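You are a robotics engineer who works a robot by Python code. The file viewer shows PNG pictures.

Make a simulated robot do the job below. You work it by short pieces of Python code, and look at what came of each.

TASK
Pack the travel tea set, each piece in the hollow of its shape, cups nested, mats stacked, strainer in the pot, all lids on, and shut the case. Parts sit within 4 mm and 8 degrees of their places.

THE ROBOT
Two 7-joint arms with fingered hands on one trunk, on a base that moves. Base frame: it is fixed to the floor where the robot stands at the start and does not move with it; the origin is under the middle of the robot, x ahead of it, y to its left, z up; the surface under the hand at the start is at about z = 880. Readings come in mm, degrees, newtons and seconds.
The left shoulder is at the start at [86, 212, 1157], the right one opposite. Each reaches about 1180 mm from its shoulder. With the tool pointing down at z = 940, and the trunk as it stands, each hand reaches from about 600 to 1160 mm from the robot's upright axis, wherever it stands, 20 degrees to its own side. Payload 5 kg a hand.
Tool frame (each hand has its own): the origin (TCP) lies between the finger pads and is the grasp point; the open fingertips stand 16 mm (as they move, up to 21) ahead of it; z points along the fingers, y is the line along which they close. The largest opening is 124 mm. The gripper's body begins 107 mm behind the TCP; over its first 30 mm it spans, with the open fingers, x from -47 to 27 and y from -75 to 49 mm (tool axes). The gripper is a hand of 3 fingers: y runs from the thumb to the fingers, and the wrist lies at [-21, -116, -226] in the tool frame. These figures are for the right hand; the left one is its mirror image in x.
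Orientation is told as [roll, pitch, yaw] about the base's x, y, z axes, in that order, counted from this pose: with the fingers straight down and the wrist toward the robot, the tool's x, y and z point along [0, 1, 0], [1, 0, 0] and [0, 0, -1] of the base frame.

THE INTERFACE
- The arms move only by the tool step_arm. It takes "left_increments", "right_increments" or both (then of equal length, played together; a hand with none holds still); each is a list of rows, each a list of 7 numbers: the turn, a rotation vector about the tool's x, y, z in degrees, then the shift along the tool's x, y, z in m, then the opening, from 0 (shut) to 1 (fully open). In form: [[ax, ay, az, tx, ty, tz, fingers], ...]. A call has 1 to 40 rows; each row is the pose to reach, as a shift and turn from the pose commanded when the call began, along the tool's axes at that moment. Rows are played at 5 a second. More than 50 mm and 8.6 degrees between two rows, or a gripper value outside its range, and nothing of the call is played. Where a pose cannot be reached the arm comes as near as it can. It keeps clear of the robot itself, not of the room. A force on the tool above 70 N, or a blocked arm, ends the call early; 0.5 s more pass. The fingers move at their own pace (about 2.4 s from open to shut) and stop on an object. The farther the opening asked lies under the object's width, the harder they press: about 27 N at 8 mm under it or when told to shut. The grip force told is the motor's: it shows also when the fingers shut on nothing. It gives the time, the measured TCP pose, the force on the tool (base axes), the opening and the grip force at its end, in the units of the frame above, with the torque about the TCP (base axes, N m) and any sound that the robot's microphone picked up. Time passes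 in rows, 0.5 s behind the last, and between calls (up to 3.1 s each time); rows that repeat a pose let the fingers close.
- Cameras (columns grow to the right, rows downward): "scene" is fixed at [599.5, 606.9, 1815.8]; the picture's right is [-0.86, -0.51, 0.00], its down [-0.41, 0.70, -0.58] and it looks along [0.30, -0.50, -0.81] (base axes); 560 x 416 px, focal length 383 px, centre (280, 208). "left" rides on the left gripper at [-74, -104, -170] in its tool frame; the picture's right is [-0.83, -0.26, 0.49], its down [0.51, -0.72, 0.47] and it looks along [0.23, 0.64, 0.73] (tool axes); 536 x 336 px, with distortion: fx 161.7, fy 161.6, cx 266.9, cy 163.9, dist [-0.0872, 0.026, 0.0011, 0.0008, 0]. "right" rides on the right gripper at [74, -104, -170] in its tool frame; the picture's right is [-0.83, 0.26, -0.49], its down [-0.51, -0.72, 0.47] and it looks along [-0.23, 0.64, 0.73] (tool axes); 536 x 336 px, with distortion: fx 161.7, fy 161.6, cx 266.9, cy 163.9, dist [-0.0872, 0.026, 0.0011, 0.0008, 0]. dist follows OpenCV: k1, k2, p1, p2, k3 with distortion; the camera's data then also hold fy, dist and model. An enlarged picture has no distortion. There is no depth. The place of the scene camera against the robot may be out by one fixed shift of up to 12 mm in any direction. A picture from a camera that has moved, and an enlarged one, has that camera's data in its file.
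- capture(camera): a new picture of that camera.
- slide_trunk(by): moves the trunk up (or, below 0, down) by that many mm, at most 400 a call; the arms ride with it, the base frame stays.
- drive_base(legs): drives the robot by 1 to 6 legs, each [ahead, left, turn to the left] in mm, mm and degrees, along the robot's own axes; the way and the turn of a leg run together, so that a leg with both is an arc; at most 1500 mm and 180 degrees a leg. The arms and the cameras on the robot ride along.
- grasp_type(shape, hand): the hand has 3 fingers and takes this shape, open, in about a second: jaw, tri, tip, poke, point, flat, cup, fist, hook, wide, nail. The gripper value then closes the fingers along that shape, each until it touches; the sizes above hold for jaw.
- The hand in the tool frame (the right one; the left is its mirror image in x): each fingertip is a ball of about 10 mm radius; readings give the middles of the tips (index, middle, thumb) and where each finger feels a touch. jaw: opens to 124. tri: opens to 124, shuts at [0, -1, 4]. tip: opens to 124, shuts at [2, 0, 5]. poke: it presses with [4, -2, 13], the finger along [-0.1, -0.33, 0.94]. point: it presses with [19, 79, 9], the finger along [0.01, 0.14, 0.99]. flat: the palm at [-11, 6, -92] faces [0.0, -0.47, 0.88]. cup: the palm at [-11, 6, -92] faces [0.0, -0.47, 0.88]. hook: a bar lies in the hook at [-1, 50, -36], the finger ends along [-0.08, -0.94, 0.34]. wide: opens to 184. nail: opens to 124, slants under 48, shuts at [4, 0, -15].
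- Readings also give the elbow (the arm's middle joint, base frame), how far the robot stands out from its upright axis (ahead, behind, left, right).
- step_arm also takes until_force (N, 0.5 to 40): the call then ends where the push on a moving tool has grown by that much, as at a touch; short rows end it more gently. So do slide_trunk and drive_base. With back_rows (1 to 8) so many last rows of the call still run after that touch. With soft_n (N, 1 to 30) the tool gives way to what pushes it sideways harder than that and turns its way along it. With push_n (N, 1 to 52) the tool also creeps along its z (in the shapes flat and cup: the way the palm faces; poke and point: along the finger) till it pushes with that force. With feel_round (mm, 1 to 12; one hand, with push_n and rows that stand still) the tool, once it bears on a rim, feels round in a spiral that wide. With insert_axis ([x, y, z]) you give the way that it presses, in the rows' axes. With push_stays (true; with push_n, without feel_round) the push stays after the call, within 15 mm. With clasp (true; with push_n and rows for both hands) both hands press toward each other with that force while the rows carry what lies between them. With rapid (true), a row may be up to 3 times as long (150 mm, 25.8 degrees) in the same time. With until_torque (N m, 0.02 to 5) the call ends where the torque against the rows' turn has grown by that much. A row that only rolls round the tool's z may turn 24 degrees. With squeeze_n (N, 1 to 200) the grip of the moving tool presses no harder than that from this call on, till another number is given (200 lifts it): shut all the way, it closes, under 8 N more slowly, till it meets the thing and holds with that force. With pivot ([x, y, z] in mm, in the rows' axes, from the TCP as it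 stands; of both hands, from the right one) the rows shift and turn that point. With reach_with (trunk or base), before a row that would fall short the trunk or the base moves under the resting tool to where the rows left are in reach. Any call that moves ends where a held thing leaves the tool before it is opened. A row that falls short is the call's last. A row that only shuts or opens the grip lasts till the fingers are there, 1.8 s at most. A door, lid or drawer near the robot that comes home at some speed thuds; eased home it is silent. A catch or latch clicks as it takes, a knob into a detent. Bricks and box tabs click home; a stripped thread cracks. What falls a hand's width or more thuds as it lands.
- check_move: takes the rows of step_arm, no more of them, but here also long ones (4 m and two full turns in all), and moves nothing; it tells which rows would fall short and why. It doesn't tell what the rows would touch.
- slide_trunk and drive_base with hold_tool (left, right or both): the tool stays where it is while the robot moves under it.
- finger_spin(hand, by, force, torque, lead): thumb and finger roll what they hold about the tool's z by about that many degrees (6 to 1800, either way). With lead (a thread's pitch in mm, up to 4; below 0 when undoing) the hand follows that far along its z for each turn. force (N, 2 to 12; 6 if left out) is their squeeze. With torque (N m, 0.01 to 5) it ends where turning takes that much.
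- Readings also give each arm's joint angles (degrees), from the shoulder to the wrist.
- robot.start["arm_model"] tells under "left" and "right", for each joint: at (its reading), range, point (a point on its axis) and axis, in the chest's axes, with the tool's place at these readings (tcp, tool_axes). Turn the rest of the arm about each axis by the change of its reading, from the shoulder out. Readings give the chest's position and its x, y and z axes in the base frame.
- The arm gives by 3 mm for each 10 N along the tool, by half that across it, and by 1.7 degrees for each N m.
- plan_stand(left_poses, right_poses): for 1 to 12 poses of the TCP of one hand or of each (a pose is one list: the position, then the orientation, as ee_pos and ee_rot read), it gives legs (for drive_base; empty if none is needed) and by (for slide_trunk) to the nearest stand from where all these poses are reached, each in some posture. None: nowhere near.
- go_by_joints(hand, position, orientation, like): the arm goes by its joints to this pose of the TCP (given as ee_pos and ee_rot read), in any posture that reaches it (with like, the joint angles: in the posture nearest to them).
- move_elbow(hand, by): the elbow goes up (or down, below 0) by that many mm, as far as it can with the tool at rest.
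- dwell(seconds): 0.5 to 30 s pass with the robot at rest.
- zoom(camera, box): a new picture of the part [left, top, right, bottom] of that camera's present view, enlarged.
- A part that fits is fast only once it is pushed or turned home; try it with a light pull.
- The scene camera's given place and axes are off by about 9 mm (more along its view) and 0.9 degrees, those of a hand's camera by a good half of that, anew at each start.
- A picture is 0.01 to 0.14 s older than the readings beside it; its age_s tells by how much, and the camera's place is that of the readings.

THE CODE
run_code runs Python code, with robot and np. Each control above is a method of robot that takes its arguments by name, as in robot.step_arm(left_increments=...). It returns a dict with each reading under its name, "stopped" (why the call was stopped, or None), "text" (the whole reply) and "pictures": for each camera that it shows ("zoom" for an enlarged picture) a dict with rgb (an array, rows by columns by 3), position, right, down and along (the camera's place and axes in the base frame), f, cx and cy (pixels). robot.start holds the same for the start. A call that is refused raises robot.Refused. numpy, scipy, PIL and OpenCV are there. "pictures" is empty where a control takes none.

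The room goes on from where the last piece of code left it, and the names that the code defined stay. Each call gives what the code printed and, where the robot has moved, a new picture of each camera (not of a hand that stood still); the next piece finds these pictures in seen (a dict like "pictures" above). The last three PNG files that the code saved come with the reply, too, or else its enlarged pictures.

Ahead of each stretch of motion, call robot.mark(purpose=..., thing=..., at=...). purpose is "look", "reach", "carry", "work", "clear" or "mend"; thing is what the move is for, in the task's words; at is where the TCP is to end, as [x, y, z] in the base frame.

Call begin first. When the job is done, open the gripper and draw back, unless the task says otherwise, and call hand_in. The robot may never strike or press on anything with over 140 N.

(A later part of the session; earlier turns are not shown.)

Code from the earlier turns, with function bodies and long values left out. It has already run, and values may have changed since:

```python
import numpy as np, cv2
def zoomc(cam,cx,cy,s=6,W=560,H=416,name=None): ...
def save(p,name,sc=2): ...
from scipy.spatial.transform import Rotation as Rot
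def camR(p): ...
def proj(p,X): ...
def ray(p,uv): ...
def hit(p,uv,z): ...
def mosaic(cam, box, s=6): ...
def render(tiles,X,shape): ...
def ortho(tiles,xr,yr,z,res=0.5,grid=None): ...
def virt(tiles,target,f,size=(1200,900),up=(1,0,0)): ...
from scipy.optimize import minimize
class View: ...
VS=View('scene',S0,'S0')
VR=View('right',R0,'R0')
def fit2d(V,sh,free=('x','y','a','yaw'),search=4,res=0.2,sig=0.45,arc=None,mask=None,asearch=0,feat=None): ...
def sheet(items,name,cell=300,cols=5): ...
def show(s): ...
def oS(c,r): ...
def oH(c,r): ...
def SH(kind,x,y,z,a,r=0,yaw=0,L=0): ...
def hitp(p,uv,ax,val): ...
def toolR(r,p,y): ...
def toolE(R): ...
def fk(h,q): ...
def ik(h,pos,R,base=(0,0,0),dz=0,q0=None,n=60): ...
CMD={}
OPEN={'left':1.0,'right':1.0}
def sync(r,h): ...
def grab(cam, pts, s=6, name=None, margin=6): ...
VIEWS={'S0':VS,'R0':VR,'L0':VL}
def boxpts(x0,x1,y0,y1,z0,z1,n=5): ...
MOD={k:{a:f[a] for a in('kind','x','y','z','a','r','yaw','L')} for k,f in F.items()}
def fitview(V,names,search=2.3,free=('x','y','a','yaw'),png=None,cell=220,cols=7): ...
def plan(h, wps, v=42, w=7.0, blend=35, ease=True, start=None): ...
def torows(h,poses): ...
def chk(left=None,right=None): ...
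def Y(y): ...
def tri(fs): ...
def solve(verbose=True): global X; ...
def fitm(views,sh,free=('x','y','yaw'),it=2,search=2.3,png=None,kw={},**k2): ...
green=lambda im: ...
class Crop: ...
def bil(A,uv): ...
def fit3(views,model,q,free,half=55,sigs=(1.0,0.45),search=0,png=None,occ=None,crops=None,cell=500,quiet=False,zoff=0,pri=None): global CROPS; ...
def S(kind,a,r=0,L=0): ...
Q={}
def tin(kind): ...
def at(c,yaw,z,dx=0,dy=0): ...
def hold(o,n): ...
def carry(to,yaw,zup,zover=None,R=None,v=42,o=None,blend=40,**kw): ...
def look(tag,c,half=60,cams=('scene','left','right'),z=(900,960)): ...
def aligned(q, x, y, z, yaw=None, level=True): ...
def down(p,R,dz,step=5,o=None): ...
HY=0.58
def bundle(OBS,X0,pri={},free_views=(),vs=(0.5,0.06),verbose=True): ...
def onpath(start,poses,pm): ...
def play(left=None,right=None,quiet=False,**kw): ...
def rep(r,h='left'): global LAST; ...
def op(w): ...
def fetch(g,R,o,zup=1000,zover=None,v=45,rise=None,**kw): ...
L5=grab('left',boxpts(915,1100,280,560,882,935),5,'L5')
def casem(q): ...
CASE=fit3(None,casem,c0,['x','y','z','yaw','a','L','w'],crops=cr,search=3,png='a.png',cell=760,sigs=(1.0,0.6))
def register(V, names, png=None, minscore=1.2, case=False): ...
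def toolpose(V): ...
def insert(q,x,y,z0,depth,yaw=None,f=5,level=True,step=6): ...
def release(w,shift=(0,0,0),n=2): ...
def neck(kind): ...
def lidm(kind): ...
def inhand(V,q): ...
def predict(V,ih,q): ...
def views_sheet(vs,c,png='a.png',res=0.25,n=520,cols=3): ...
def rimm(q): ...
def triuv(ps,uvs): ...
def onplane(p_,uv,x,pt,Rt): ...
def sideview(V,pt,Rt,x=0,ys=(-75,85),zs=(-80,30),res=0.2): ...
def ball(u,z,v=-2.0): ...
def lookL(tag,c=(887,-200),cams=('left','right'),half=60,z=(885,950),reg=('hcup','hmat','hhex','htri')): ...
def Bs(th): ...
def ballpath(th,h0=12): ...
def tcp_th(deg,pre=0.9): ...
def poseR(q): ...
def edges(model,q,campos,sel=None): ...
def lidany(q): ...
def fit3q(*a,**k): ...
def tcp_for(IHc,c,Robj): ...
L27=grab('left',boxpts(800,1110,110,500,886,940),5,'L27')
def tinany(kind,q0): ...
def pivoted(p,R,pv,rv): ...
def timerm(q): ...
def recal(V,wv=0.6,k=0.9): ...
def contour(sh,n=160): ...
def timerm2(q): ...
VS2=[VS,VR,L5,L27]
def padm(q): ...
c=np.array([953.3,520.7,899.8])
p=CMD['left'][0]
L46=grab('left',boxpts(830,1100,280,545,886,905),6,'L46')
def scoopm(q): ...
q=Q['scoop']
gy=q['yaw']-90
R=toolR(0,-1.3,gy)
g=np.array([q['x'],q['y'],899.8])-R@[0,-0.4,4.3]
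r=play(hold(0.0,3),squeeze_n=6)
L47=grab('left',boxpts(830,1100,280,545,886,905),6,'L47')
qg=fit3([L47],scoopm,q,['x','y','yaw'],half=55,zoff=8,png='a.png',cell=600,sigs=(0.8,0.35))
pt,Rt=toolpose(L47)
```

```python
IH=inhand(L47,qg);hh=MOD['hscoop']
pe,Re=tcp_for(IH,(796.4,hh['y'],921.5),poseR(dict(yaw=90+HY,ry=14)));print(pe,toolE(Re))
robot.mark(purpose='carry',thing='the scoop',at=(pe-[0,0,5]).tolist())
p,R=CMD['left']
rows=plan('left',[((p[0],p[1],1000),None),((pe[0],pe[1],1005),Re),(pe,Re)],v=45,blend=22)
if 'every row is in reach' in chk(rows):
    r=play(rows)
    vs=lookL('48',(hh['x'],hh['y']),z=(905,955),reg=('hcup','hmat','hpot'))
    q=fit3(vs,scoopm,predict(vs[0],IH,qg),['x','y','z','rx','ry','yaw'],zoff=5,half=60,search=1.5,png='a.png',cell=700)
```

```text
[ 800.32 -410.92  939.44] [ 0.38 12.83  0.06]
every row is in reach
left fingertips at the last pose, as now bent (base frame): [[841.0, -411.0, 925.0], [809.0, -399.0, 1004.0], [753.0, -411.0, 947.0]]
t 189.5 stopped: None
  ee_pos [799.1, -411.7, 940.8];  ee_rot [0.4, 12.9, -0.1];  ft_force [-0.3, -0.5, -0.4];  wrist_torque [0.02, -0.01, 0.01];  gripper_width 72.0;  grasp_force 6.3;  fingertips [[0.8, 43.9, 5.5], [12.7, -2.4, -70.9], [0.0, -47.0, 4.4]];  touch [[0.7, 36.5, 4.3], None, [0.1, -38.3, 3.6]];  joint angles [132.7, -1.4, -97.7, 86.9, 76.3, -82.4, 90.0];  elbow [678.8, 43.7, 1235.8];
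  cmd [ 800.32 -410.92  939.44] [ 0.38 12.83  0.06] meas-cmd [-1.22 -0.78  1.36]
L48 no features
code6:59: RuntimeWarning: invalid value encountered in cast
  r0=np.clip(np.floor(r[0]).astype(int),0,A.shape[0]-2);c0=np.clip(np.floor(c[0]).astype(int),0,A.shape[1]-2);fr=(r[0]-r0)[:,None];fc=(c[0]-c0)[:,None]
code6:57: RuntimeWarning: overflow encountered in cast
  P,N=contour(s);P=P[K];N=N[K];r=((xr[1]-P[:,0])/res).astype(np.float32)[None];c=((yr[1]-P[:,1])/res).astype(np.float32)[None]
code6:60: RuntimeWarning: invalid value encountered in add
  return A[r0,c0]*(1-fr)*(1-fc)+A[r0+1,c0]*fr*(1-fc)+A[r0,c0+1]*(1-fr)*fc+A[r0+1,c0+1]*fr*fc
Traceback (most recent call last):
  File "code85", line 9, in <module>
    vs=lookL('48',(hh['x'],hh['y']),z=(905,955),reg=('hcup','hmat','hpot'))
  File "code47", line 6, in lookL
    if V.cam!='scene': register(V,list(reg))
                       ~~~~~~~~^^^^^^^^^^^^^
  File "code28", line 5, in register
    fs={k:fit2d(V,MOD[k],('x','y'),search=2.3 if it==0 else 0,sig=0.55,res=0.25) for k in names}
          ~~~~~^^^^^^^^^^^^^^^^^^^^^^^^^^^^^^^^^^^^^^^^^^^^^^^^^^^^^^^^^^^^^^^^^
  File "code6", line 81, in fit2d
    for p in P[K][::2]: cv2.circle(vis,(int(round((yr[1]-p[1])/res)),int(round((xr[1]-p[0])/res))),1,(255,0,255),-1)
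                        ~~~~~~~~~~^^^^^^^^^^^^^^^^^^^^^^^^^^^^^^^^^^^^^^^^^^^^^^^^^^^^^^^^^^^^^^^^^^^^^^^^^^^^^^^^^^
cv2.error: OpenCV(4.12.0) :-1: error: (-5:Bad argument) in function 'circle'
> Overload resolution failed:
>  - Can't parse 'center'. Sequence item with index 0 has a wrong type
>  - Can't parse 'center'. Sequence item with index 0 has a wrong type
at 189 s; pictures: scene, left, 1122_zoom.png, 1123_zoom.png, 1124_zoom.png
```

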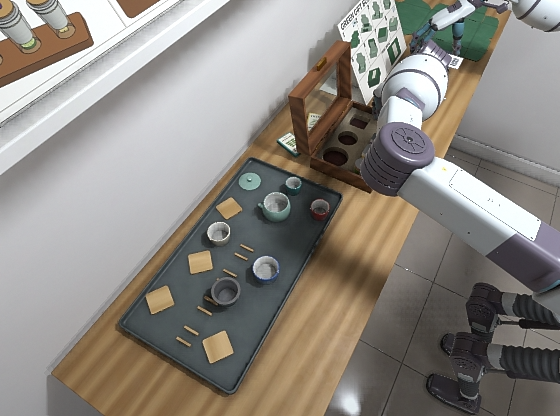

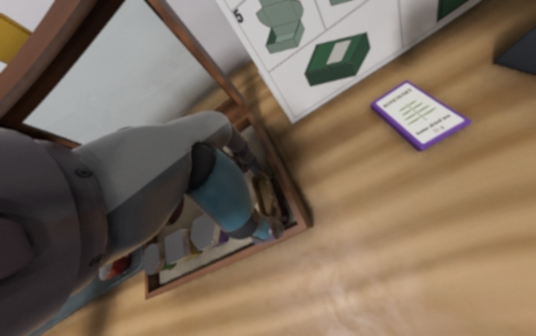

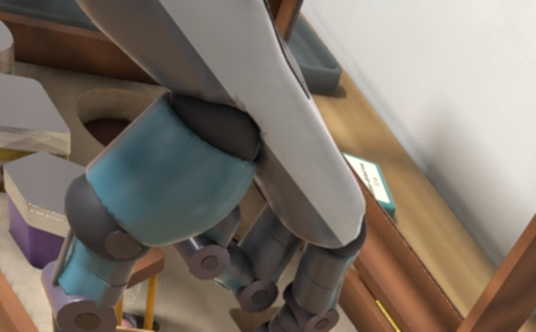

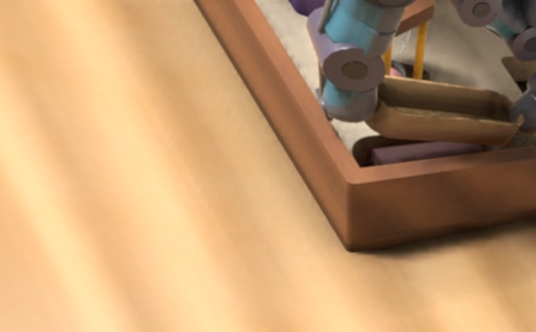

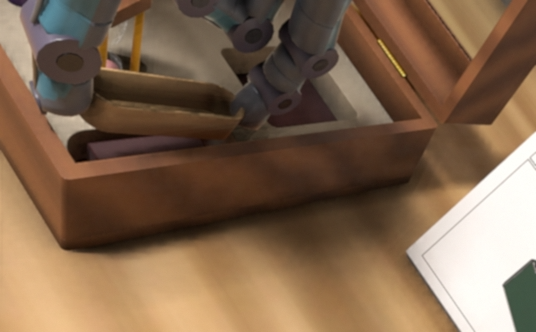

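```python
_cont2=contour
def rectpts(a,L,n=60):
    u=(np.arange(n)+.5)/n*2-1;P=[];N=[]
    for nn,h,w in(((1,0),a,L),((-1,0),a,L),((0,1),L,a),((0,-1),L,a)):
        nn=np.array(nn,float);t=np.array([-nn[1],nn[0]]);P.append(nn*h+u[:,None]*t*(w-3));N.append(np.tile(nn,(n,1)))
    return np.vstack(P),np.vstack(N)
def casecurves(c):
    M=Rot.from_euler('z',c['yaw'],degrees=True).as_matrix()[:2,:2];out=[]
    for a,L,z in((c['a'],c['L'],c['z']),(c['a']+c['w'],c['L']+c['w'],c['z'])):
        P,N=rectpts(a,L);P=P@M.T+[c['x'],c['y']];N=N@M.T;out.append((np.c_[P,np.full(len(P),z)],np.c_[-N[:,1],N[:,0],0*N[:,0]]))
    return out
def modcurve(k):
    P,N=contour(MOD[k],120);return np.c_[P,np.full(len(P),MOD[k]['z'])],np.c_[-N[:,1],N[:,0],0*N[:,0]]
def escore(C,P,T,sig):
    uv=C.pr(P);t=C.pr(P+T*.1)-uv;t/=np.linalg.norm(t,axis=1,keepdims=True)+1e-9;g=bil(C.grad(sig),uv)
    n_=C.p['rgb'].shape[0];ins=(uv>1).all(1)&(uv<n_-2).all(1)
    return (np.log1p(np.linalg.norm(g[:,:3]*t[:,1:]-g[:,3:]*t[:,:1],axis=1)/1.5)*ins).sum()
crc=[Crop(VIEWS[n_],[843,-287,930],200,0.33) for n_ in('S0','R2','L4','L6','R14','L17')]
ks=['x','y','z','yaw','a','L','w']
def fc(v):
    cv=casecurves(dict(zip(ks,v)));P=np.vstack([c[0] for c in cv]);T=np.vstack([c[1] for c in cv]);return -sum(escore(C,P,T,0.5) for C in crc)/1000
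o=minimize(fc,[CASE[k] for k in ks],method='Powell',options=dict(xtol=0.02,ftol=1e-5,direc=np.diag([.5,.5,.5,.1,.5,.5,.5])));print(dict(zip(ks,o.x.round(2))),{k:round(CASE[k],2) for k in ks})
CASE=dict(zip(ks,o.x))
def register2(V,names,c=(843,-340,920),half=150,case=True,png=None,res=0.3):
    C=Crop(V,c,half,res);cv=(casecurves(CASE) if case else [])+[modcurve(k) for k in names]
    P=np.vstack([c_[0] for c_ in cv]);T=np.vstack([c_[1] for c_ in cv]);p0,R0=V.pose();sg=np.array([.8,.8,.8,.06,.06,.06])
    def tr(d):
        p,R=V.pose(None,d);D=R0@R.T;return (P-p)@D.T+p0,T@D.T
    d=V.d.copy()
    for sig in(1.0,0.45):
        f=lambda v:-escore(C,*tr(v*sg),sig)/10+0.25*(v**2).sum()
        o=minimize(f,d/sg,method='L-BFGS-B',bounds=[(-5,5)]*6,options=dict(eps=0.02));d=o.x*sg
    if png:
        im=C.p['rgb'].copy()
        for u in C.pr(tr(d)[0]):
            if np.abs(u).max()<5000: cv2.circle(im,(int(round(u[0])),int(round(u[1]))),1,(255,0,255),-1)
        save(im,png,1)
    V.d=d;print(V.name,'reg2',d)
vs=[VIEWS['L48'],VIEWS['R48']]
register2(vs[0],['hscoop','hmat'],png='b.png');register2(vs[1],['hscoop','hmat','hpot'])
q=fit3(vs,scoopm,predict(vs[0],IH,qg),['x','y','z','rx','ry','yaw'],zoff=5,half=60,search=1.5,png='a.png',cell=700)
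```

```text
{'x': np.float64(842.54), 'y': np.float64(-287.28), 'z': np.float64(930.35), 'yaw': np.float64(0.6), 'a': np.float64(96.95), 'L': np.float64(146.92), 'w': np.float64(8.06)} {'x': np.float64(842.36), 'y': np.float64(-287.47), 'z': np.float64(930.3), 'yaw': 0.62, 'a': 96.75, 'L': 146.62, 'w': 8.1}
L48 reg2 [-0.5   0.98  0.1  -0.02  0.01 -0.02]
R48 reg2 [-0.41  0.45  0.52 -0.05 -0.   -0.05]
  predicted [ 794.92 -410.74  922.73] [ 0.4  14.06 90.5 ]
  fit {'x': 793.46, 'y': -410.99, 'z': 925.63, 'yaw': 91.72, 'a': 12.21, 'ab': 9.77, 'L': 26.96, 'h': 17.41, 'rx': 10.89, 'ry': 16.76} scores [1.22 0.9 ]
at 189 s; pictures: b.png, a.png
```

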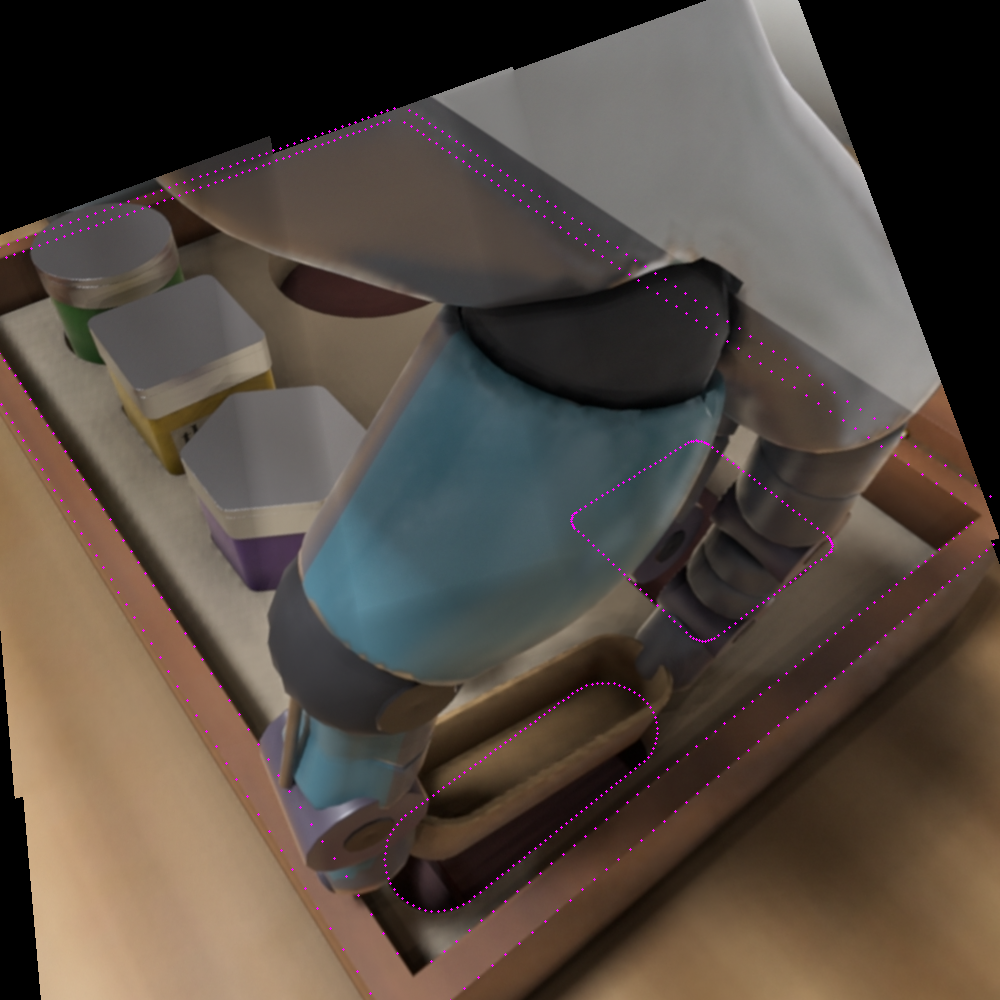

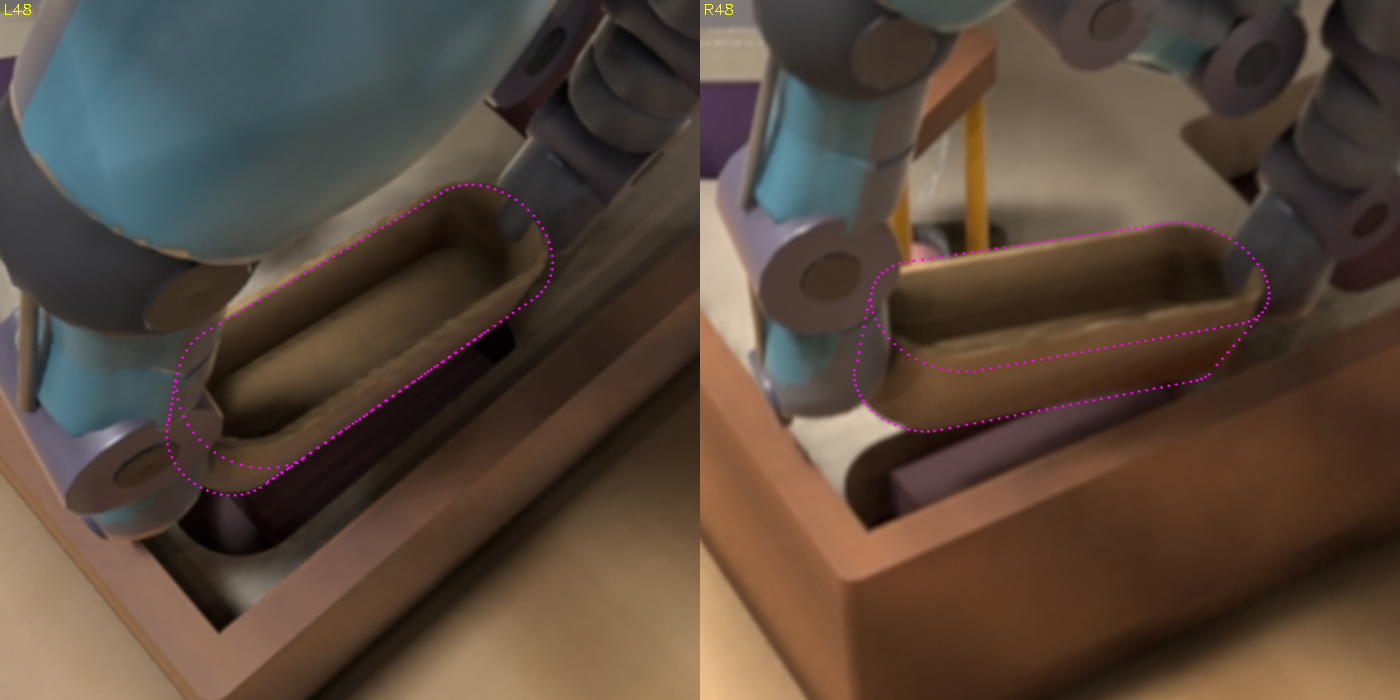

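```python
q0=predict(vs[0],IH,qg)
for rx in(-3,0):
  for dz in(0,1.5):
    q=fit3(None,scoopm,dict(q0,rx=rx,z=q0['z']+dz),['x','y','z','ry','yaw','rx'],crops=CROPS,sigs=(0.6,0.4),pri=dict(rx=(0,1.5)),png='a.png',cell=700)
```

```text
predicted [ 794.92 -410.74  922.73] [ 0.4  14.06 90.5 ]
  fit {'x': 794.35, 'y': -411.83, 'z': 924.62, 'yaw': 90.2, 'a': 12.21, 'ab': 9.77, 'L': 26.96, 'h': 17.41, 'rx': -5.01, 'ry': 15.0} scores [1.09 1.08]
  fit {'x': 794.36, 'y': -411.84, 'z': 924.62, 'yaw': 90.2, 'a': 12.21, 'ab': 9.77, 'L': 26.96, 'h': 17.41, 'rx': -5.04, 'ry': 14.99} scores [1.09 1.08]
  fit {'x': 795.61, 'y': -410.94, 'z': 922.41, 'yaw': 91.21, 'a': 12.21, 'ab': 9.77, 'L': 26.96, 'h': 17.41, 'rx': -1.39, 'ry': 15.48} scores [1.06 0.92]
  fit {'x': 794.44, 'y': -411.43, 'z': 924.47, 'yaw': 91.04, 'a': 12.21, 'ab': 9.77, 'L': 26.96, 'h': 17.41, 'rx': -0.11, 'ry': 15.63} scores [1.07 1.04]
at 189 s; pictures: a.png
```

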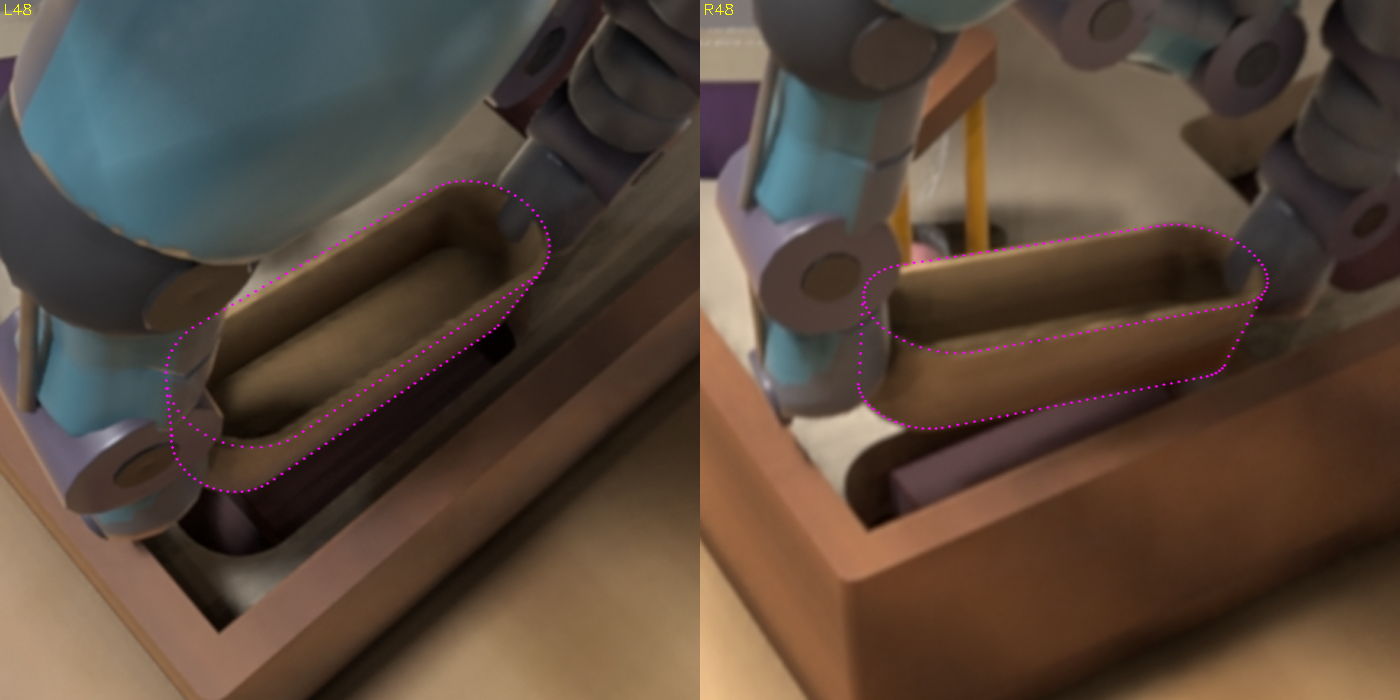

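```python
import inspect
import dis
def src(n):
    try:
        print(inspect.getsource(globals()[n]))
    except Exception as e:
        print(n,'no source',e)
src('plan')
print(inspect.getfile(plan))
print(MOD)
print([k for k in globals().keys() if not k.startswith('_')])
```

```text
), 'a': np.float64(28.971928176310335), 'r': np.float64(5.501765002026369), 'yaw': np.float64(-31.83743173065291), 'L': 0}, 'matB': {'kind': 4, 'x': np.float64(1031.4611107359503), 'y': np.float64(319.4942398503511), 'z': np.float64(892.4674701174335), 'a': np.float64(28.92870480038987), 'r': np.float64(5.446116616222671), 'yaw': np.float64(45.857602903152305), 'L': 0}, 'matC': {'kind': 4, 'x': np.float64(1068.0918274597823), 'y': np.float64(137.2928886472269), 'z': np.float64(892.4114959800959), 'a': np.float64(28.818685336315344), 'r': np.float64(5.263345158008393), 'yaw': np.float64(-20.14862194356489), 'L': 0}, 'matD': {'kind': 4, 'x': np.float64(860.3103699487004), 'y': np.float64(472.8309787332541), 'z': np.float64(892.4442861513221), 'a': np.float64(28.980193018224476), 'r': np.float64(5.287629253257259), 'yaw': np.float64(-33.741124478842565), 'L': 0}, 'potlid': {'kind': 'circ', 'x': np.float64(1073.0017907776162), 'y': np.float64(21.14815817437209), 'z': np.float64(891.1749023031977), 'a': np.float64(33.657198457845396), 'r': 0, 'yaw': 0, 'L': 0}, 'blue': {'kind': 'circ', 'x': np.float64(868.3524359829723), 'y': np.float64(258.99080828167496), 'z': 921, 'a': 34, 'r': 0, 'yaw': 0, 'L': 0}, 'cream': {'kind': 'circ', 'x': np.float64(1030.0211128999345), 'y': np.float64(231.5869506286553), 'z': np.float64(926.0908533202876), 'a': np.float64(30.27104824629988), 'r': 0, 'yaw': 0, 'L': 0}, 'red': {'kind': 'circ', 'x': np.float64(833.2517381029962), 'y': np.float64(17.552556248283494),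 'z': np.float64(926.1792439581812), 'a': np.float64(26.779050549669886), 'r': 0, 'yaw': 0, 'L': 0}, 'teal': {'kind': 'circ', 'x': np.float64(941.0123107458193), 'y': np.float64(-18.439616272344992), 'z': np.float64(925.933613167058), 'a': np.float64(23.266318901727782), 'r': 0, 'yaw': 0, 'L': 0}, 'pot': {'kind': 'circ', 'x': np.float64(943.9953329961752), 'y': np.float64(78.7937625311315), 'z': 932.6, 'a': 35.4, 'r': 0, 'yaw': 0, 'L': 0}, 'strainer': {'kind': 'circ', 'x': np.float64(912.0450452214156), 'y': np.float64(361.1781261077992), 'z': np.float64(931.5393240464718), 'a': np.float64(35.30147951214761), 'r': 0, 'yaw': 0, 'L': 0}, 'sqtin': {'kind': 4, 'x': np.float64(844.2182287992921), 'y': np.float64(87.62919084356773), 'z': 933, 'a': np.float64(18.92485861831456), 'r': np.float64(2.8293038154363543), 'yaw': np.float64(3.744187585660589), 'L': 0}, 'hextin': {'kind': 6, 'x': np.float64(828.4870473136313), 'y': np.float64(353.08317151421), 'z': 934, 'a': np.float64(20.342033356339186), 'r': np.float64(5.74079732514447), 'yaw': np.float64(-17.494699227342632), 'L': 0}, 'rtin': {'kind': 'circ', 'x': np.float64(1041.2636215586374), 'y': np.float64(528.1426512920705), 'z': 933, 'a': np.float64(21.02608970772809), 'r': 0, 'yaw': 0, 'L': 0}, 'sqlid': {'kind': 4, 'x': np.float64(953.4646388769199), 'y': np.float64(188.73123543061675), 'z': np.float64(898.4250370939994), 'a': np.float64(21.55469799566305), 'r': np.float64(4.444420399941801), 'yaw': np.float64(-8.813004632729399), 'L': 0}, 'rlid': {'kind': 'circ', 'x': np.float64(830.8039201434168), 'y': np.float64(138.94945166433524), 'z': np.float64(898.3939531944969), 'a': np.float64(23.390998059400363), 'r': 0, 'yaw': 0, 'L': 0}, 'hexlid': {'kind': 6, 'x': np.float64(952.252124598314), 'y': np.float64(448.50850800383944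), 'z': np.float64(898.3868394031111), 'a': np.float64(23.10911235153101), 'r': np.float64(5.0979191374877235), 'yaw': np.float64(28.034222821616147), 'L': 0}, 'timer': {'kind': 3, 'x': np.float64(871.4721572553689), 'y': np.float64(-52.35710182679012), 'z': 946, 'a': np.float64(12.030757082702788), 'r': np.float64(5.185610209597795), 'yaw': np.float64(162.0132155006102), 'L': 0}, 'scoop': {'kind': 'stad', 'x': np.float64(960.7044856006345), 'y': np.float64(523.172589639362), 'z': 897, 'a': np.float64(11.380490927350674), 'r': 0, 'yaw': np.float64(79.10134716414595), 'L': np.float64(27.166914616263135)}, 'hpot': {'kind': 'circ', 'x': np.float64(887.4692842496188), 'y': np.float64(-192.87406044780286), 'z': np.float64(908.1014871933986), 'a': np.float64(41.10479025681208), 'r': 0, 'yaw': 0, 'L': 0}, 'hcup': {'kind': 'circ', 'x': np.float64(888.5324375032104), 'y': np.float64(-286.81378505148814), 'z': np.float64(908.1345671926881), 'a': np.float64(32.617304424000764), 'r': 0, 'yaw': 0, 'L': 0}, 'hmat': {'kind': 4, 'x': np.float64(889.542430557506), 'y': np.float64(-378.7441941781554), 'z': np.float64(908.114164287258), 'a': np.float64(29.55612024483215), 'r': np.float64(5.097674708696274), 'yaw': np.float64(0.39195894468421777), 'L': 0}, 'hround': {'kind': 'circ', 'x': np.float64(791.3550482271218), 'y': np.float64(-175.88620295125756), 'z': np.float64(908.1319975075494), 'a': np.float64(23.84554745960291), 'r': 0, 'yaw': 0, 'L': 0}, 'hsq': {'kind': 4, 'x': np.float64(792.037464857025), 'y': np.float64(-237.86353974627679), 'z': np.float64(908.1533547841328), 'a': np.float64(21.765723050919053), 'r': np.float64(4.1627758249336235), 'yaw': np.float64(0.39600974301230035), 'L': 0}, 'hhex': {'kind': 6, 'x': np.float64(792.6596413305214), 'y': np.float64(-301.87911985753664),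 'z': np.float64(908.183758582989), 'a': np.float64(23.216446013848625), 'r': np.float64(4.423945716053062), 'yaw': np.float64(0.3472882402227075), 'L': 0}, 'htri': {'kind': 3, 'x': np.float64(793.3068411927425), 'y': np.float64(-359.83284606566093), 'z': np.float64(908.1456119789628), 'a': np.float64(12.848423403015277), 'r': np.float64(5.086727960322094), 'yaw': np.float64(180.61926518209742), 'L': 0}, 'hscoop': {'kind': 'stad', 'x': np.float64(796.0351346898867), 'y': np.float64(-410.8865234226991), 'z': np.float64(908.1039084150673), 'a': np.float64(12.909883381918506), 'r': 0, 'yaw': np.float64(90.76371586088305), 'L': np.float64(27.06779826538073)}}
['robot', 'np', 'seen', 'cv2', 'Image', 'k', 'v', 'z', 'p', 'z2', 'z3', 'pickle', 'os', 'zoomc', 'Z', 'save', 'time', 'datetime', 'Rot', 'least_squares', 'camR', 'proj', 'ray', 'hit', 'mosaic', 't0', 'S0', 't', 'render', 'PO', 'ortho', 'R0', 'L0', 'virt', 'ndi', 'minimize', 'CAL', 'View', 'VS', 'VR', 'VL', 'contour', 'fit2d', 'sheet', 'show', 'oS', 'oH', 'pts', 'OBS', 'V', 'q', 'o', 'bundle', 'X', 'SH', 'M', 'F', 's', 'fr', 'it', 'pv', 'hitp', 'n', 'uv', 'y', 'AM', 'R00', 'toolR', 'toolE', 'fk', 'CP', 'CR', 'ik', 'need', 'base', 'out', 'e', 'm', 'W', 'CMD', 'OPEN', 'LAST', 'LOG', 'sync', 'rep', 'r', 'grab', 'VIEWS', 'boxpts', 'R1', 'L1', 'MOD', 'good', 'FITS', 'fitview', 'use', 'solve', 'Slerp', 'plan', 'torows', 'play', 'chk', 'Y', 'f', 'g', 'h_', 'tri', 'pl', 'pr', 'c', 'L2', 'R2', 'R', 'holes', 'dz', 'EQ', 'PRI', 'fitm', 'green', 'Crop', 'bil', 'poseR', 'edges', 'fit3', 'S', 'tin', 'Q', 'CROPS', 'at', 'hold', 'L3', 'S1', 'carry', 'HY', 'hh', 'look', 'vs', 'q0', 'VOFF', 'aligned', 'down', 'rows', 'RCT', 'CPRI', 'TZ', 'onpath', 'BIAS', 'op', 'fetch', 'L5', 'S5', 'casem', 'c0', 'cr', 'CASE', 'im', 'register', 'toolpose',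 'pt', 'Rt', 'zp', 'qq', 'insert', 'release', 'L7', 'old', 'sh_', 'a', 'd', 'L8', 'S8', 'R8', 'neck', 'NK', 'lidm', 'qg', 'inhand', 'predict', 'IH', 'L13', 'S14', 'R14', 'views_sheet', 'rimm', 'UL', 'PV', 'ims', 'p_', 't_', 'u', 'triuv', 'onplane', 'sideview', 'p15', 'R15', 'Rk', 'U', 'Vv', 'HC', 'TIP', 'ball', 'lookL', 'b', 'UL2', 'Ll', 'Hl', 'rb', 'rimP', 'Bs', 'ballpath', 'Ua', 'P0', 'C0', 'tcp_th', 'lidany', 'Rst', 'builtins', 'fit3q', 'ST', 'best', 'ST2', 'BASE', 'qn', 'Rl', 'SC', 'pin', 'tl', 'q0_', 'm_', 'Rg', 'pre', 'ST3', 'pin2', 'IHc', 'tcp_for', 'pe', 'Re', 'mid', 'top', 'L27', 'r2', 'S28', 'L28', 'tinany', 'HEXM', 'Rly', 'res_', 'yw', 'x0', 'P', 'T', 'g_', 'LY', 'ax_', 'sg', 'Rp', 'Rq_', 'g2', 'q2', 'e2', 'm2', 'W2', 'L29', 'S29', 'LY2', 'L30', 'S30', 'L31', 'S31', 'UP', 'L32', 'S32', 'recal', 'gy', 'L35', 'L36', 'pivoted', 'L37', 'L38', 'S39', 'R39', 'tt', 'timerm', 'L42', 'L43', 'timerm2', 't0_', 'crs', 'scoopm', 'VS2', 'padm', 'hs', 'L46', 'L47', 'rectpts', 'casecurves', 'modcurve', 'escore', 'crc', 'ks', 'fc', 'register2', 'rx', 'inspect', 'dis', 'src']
at 189 s; pictures: none, as the robot has not moved
```

```python
L49=look(49,(796,-411),half=70)
print(type(L49), L49.keys() if hasattr(L49,'keys') else len(L49))
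for k in L49: 
    v=L49[k]; print(k,type(v), v.keys() if hasattr(v,'keys') else '')
```

```text
Traceback (most recent call last):
  File "code90", line 1, in <module>
    L49=look(49,(796,-411),half=70)
  File "code21", line 16, in look
    out.append(grab(cam,pts,6 if cam=='scene' else 5,cam[0].upper()+tag))
                                                     ~~~~~~~~~~~~~~^~~~
TypeError: can only concatenate str (not "int") to str
at 189 s; pictures: none, as the robot has not moved
```

```python
import linecache
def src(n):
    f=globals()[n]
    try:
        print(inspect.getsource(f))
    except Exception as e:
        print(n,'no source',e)
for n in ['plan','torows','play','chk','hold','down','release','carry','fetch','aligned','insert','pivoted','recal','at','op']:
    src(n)
```

```text
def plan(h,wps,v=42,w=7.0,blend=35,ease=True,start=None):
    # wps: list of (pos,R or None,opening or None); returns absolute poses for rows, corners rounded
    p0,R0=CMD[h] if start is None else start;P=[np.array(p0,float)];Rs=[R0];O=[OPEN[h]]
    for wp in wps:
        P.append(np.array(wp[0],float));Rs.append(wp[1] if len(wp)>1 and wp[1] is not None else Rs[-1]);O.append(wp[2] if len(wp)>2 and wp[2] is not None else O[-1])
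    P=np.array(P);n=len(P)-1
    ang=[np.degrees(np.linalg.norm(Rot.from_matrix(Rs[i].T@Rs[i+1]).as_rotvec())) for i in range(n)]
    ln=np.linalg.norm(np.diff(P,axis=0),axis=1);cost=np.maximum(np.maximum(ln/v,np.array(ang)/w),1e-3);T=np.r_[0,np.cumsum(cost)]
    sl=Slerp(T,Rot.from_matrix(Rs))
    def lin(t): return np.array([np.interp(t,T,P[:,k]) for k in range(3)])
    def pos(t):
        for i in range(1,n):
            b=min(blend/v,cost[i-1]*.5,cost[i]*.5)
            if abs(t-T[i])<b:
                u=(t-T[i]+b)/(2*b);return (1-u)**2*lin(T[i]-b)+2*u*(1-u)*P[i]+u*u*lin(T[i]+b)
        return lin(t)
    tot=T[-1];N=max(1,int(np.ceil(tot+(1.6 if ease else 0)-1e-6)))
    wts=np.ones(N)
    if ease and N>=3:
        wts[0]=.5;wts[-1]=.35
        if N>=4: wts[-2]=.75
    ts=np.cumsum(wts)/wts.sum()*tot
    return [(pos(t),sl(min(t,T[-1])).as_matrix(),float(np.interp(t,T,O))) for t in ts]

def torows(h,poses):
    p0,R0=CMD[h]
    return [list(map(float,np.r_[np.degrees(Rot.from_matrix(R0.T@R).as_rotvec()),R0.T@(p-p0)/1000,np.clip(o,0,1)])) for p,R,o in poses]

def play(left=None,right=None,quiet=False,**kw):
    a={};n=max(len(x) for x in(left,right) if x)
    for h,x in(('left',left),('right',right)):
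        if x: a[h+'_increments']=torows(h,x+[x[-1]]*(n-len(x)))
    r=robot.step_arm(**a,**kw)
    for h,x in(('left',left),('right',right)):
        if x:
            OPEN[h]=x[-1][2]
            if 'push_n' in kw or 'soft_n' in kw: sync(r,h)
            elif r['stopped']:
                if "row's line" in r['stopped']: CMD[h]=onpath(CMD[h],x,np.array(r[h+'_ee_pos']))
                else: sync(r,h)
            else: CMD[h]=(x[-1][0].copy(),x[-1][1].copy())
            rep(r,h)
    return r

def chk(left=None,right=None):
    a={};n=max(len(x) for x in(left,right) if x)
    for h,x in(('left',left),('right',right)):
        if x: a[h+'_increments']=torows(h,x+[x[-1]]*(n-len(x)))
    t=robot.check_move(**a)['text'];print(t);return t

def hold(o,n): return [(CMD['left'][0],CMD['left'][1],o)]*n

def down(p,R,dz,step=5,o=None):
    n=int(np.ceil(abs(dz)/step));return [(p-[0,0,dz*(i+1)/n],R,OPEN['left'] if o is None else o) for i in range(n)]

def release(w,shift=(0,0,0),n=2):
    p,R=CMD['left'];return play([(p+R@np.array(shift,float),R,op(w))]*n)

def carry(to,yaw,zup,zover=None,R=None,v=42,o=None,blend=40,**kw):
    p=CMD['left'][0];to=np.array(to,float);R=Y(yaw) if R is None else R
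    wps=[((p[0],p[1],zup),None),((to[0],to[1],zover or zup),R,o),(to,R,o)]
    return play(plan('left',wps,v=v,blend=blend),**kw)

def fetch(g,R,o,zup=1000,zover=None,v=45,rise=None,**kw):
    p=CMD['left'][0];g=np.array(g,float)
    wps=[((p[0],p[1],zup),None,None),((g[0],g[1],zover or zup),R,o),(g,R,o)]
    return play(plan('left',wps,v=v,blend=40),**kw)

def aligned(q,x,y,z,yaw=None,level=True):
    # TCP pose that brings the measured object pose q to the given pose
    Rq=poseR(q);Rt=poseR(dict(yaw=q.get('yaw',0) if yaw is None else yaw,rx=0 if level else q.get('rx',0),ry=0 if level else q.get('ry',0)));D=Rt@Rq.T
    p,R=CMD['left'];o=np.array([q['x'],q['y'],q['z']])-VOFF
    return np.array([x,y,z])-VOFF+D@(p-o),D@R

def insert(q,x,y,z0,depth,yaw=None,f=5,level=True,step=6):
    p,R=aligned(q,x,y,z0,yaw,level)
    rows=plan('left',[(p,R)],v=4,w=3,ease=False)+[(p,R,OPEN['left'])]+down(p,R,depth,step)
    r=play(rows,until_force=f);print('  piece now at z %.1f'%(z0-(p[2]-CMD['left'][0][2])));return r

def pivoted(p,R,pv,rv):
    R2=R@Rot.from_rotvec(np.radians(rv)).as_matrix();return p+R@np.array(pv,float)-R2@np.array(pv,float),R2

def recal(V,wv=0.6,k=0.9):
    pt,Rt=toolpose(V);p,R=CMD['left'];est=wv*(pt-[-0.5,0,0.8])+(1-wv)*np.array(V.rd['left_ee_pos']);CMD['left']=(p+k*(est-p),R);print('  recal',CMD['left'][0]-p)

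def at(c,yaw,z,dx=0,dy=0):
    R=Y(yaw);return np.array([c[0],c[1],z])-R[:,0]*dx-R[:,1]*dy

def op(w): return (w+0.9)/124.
at 189 s; pictures: none, as the robot has not moved
```

```python
L49=look('49',(796,-411),half=70)
for V in L49:
    if V.cam!='scene': register2(V,['hcup','hmat','hpot'])
views_sheet(L49,(796,-411,925),'a.png',res=0.3)
save(L49[1].full,'b.png',2)
save(L49[2].full,'c.png',2)
```

```text
L49 reg2 [-0.47  1.03  0.07 -0.01  0.02 -0.02]
R49 reg2 [-0.35  0.63  0.39 -0.05 -0.   -0.04]
at 189 s; pictures: a.png, b.png, c.png
```

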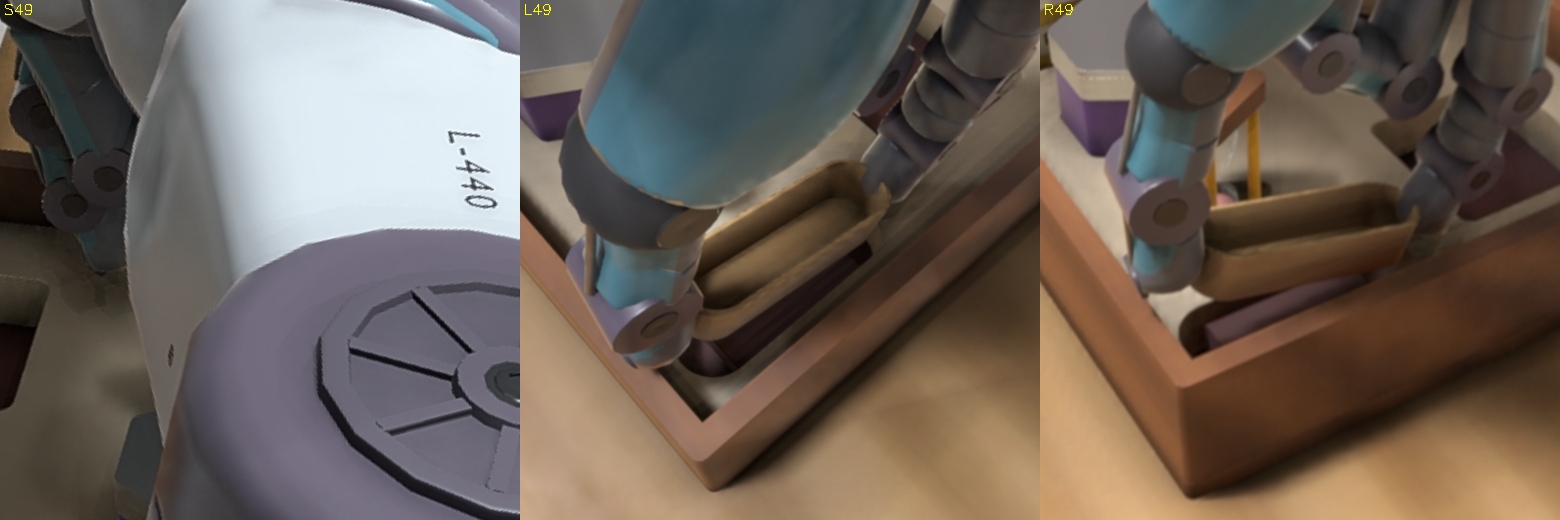

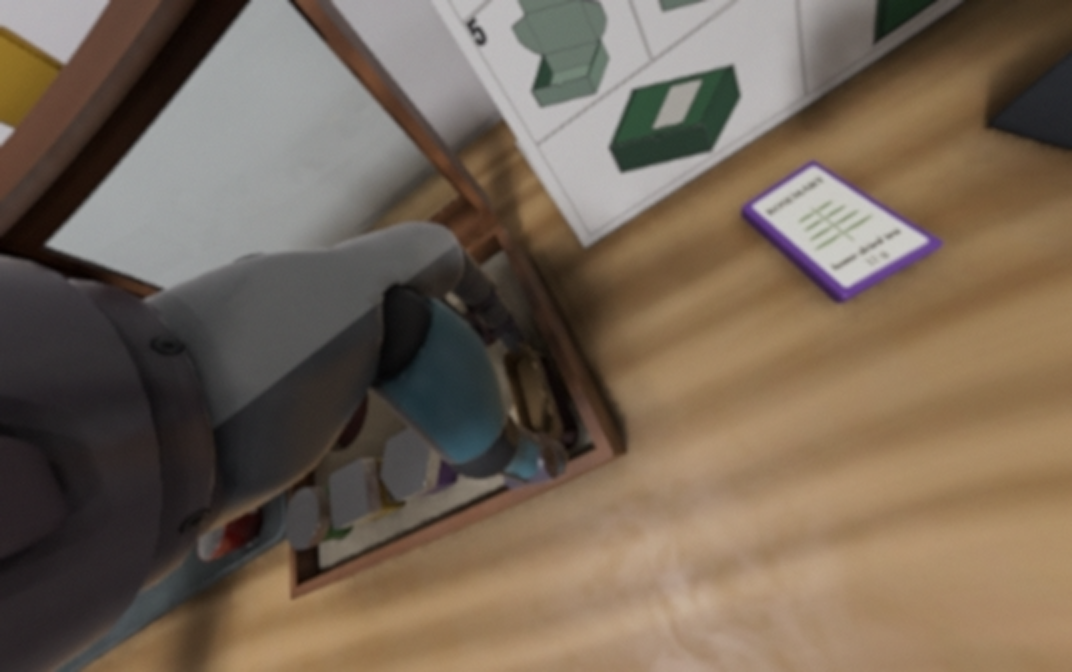

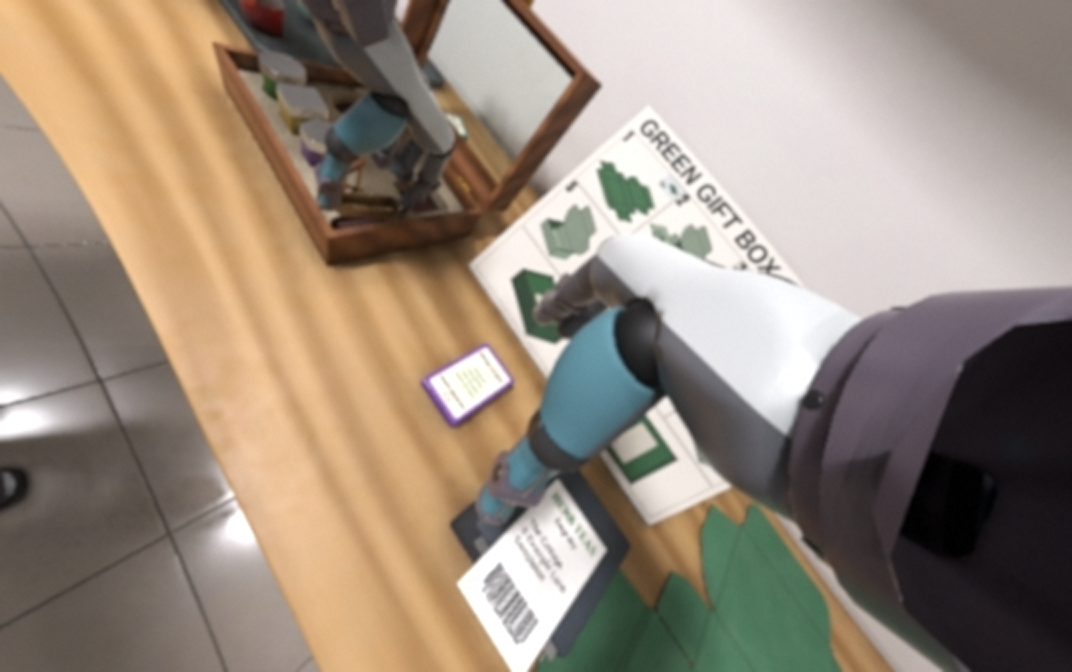

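```python
q=fit3q(L49[1:],scoopm,q,('x','y','z','yaw','rx','ry'),half=60,zoff=8,png='a.png')
p,R=CMD['left']
d=np.array([796.4-q['x'],-411.0-q['y'],0]);print(d)
robot.mark(purpose='carry',thing='scoop',at=list(map(float,p+d-[0,0,7])))
rows=[(p+d*0.7-[0,0,1],R,0.0),(p+d-[0,0,3],R,0.0),(p+d-[0,0,5],R,0.0),(p+d-[0,0,7],R,0.0)]
if np.abs(d).max()<4:
    r=play(rows,until_force=2.5)
L50=look('50',(796,-411),half=70,cams=('left','right'))
for V in L50: register2(V,['hcup','hmat','hpot'])
q50=fit3q(L50,scoopm,dict(q,x=796.4,y=-411,z=q['z']-(p[2]-CMD['left'][0][2])),('x','y','z','yaw','rx','ry'),half=60,zoff=8,png='b.png')
```

```text
fit {'x': 794.14, 'y': -411.93, 'z': 924.86, 'yaw': 90.14, 'a': 12.21, 'ab': 9.77, 'L': 26.96, 'h': 17.41, 'rx': -2.86, 'ry': 14.65}
[2.26 0.93 0.  ]
t 191.0 stopped: stopped in row 4 (left hand): the force on the tool changed by as much as was asked; the commanded pose now lies on the row's line, as far along as the tool got
  ee_pos [802.0, -410.2, 934.6];  ee_rot [0.3, 12.8, 0.1];  ft_force [0.0, -0.3, 0.0];  wrist_torque [0.0, -0.03, -0.02];  gripper_width 72.0;  grasp_force 5.8;  fingertips [[0.8, 43.9, 5.5], [12.7, -2.4, -70.9], [0.0, -47.0, 4.4]];  touch [[0.2, 38.2, 4.2], None, [-0.6, -38.0, 2.4]];  joint angles [132.8, -1.5, -98.4, 86.7, 76.3, -81.6, 90.0];  elbow [678.8, 43.7, 1235.8];
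  cmd [ 802.58 -409.99  934.6 ] [ 0.38 12.83  0.06] meas-cmd [-0.58 -0.21  0.  ]
L50 reg2 [ 1.07 -0.09 -0.21  0.01  0.04  0.02]
R50 reg2 [-0.28  0.72  0.23 -0.05  0.   -0.04]
  fit {'x': 796.87, 'y': -411.07, 'z': 919.29, 'yaw': 90.33, 'a': 12.21, 'ab': 9.77, 'L': 26.96, 'h': 17.41, 'rx': -2.87, 'ry': 14.64}
at 191 s; pictures: scene, left, a.png, b.png
```

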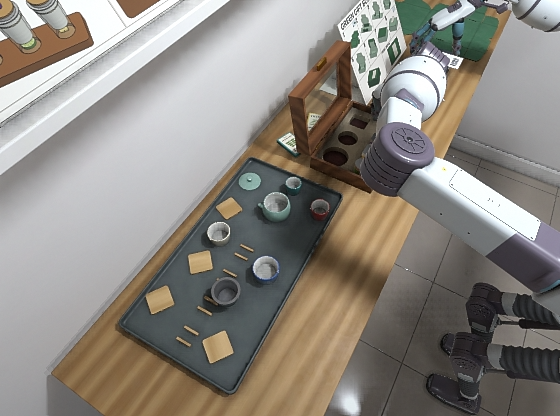

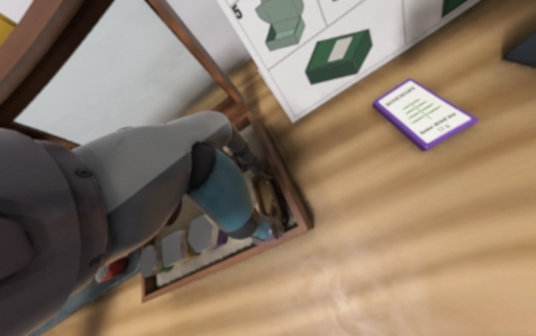

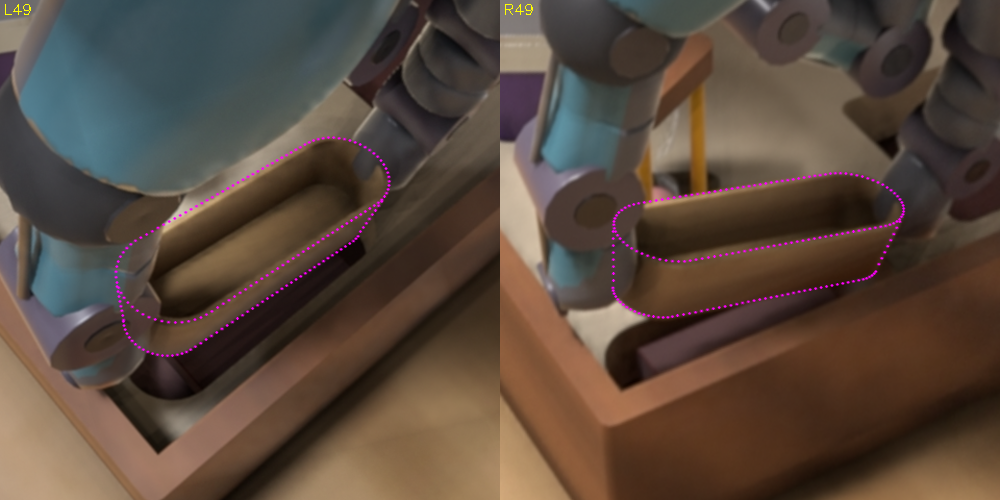

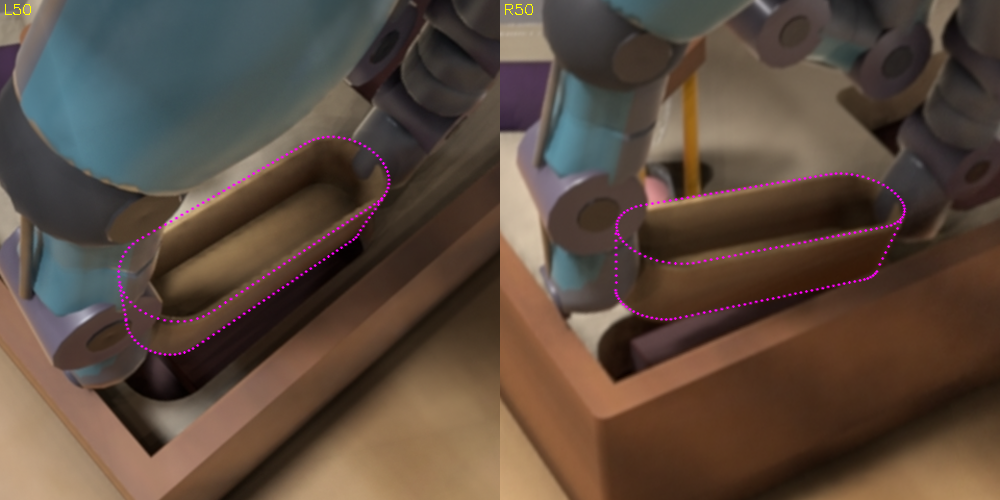

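```python
p,R=CMD['left']
robot.mark(purpose='clear',thing='scoop',at=list(map(float,p+[0,0,1])))
r=play([(p+[0,0,0.7],R,op(84))]*3,squeeze_n=200)
L51=look('51',(796,-411),half=70,cams=('left','right'))
for V in L51: register2(V,['hcup','hmat','hpot'])
views_sheet(L51,(796,-411,912),'a.png',res=0.25,n=600)
```

```text
t 192.6 stopped: None
  ee_pos [801.8, -410.5, 935.8];  ee_rot [0.3, 12.8, 0.1];  ft_force [0.1, 0.6, 0.7];  wrist_torque [-0.01, -0.04, 0.01];  gripper_width 87.7;  grasp_force 0.1;  fingertips [[0.2, 51.7, 4.8], [12.9, -3.9, -58.2], [1.0, -54.1, 3.6]];  touch [[-4.1, 58.1, 16.2], None, None];  joint angles [132.9, -1.5, -98.4, 86.7, 76.3, -81.7, 90.0];  elbow [678.8, 43.7, 1235.8];
  cmd [ 802.58 -409.99  935.3 ] [ 0.38 12.83  0.06] meas-cmd [-0.78 -0.51  0.5 ]
L51 reg2 [ 0.21 -0.32  0.19  0.01  0.02 -0.01]
R51 reg2 [-0.34  0.78  0.23 -0.05  0.   -0.03]
at 193 s; pictures: scene, left, a.png
```

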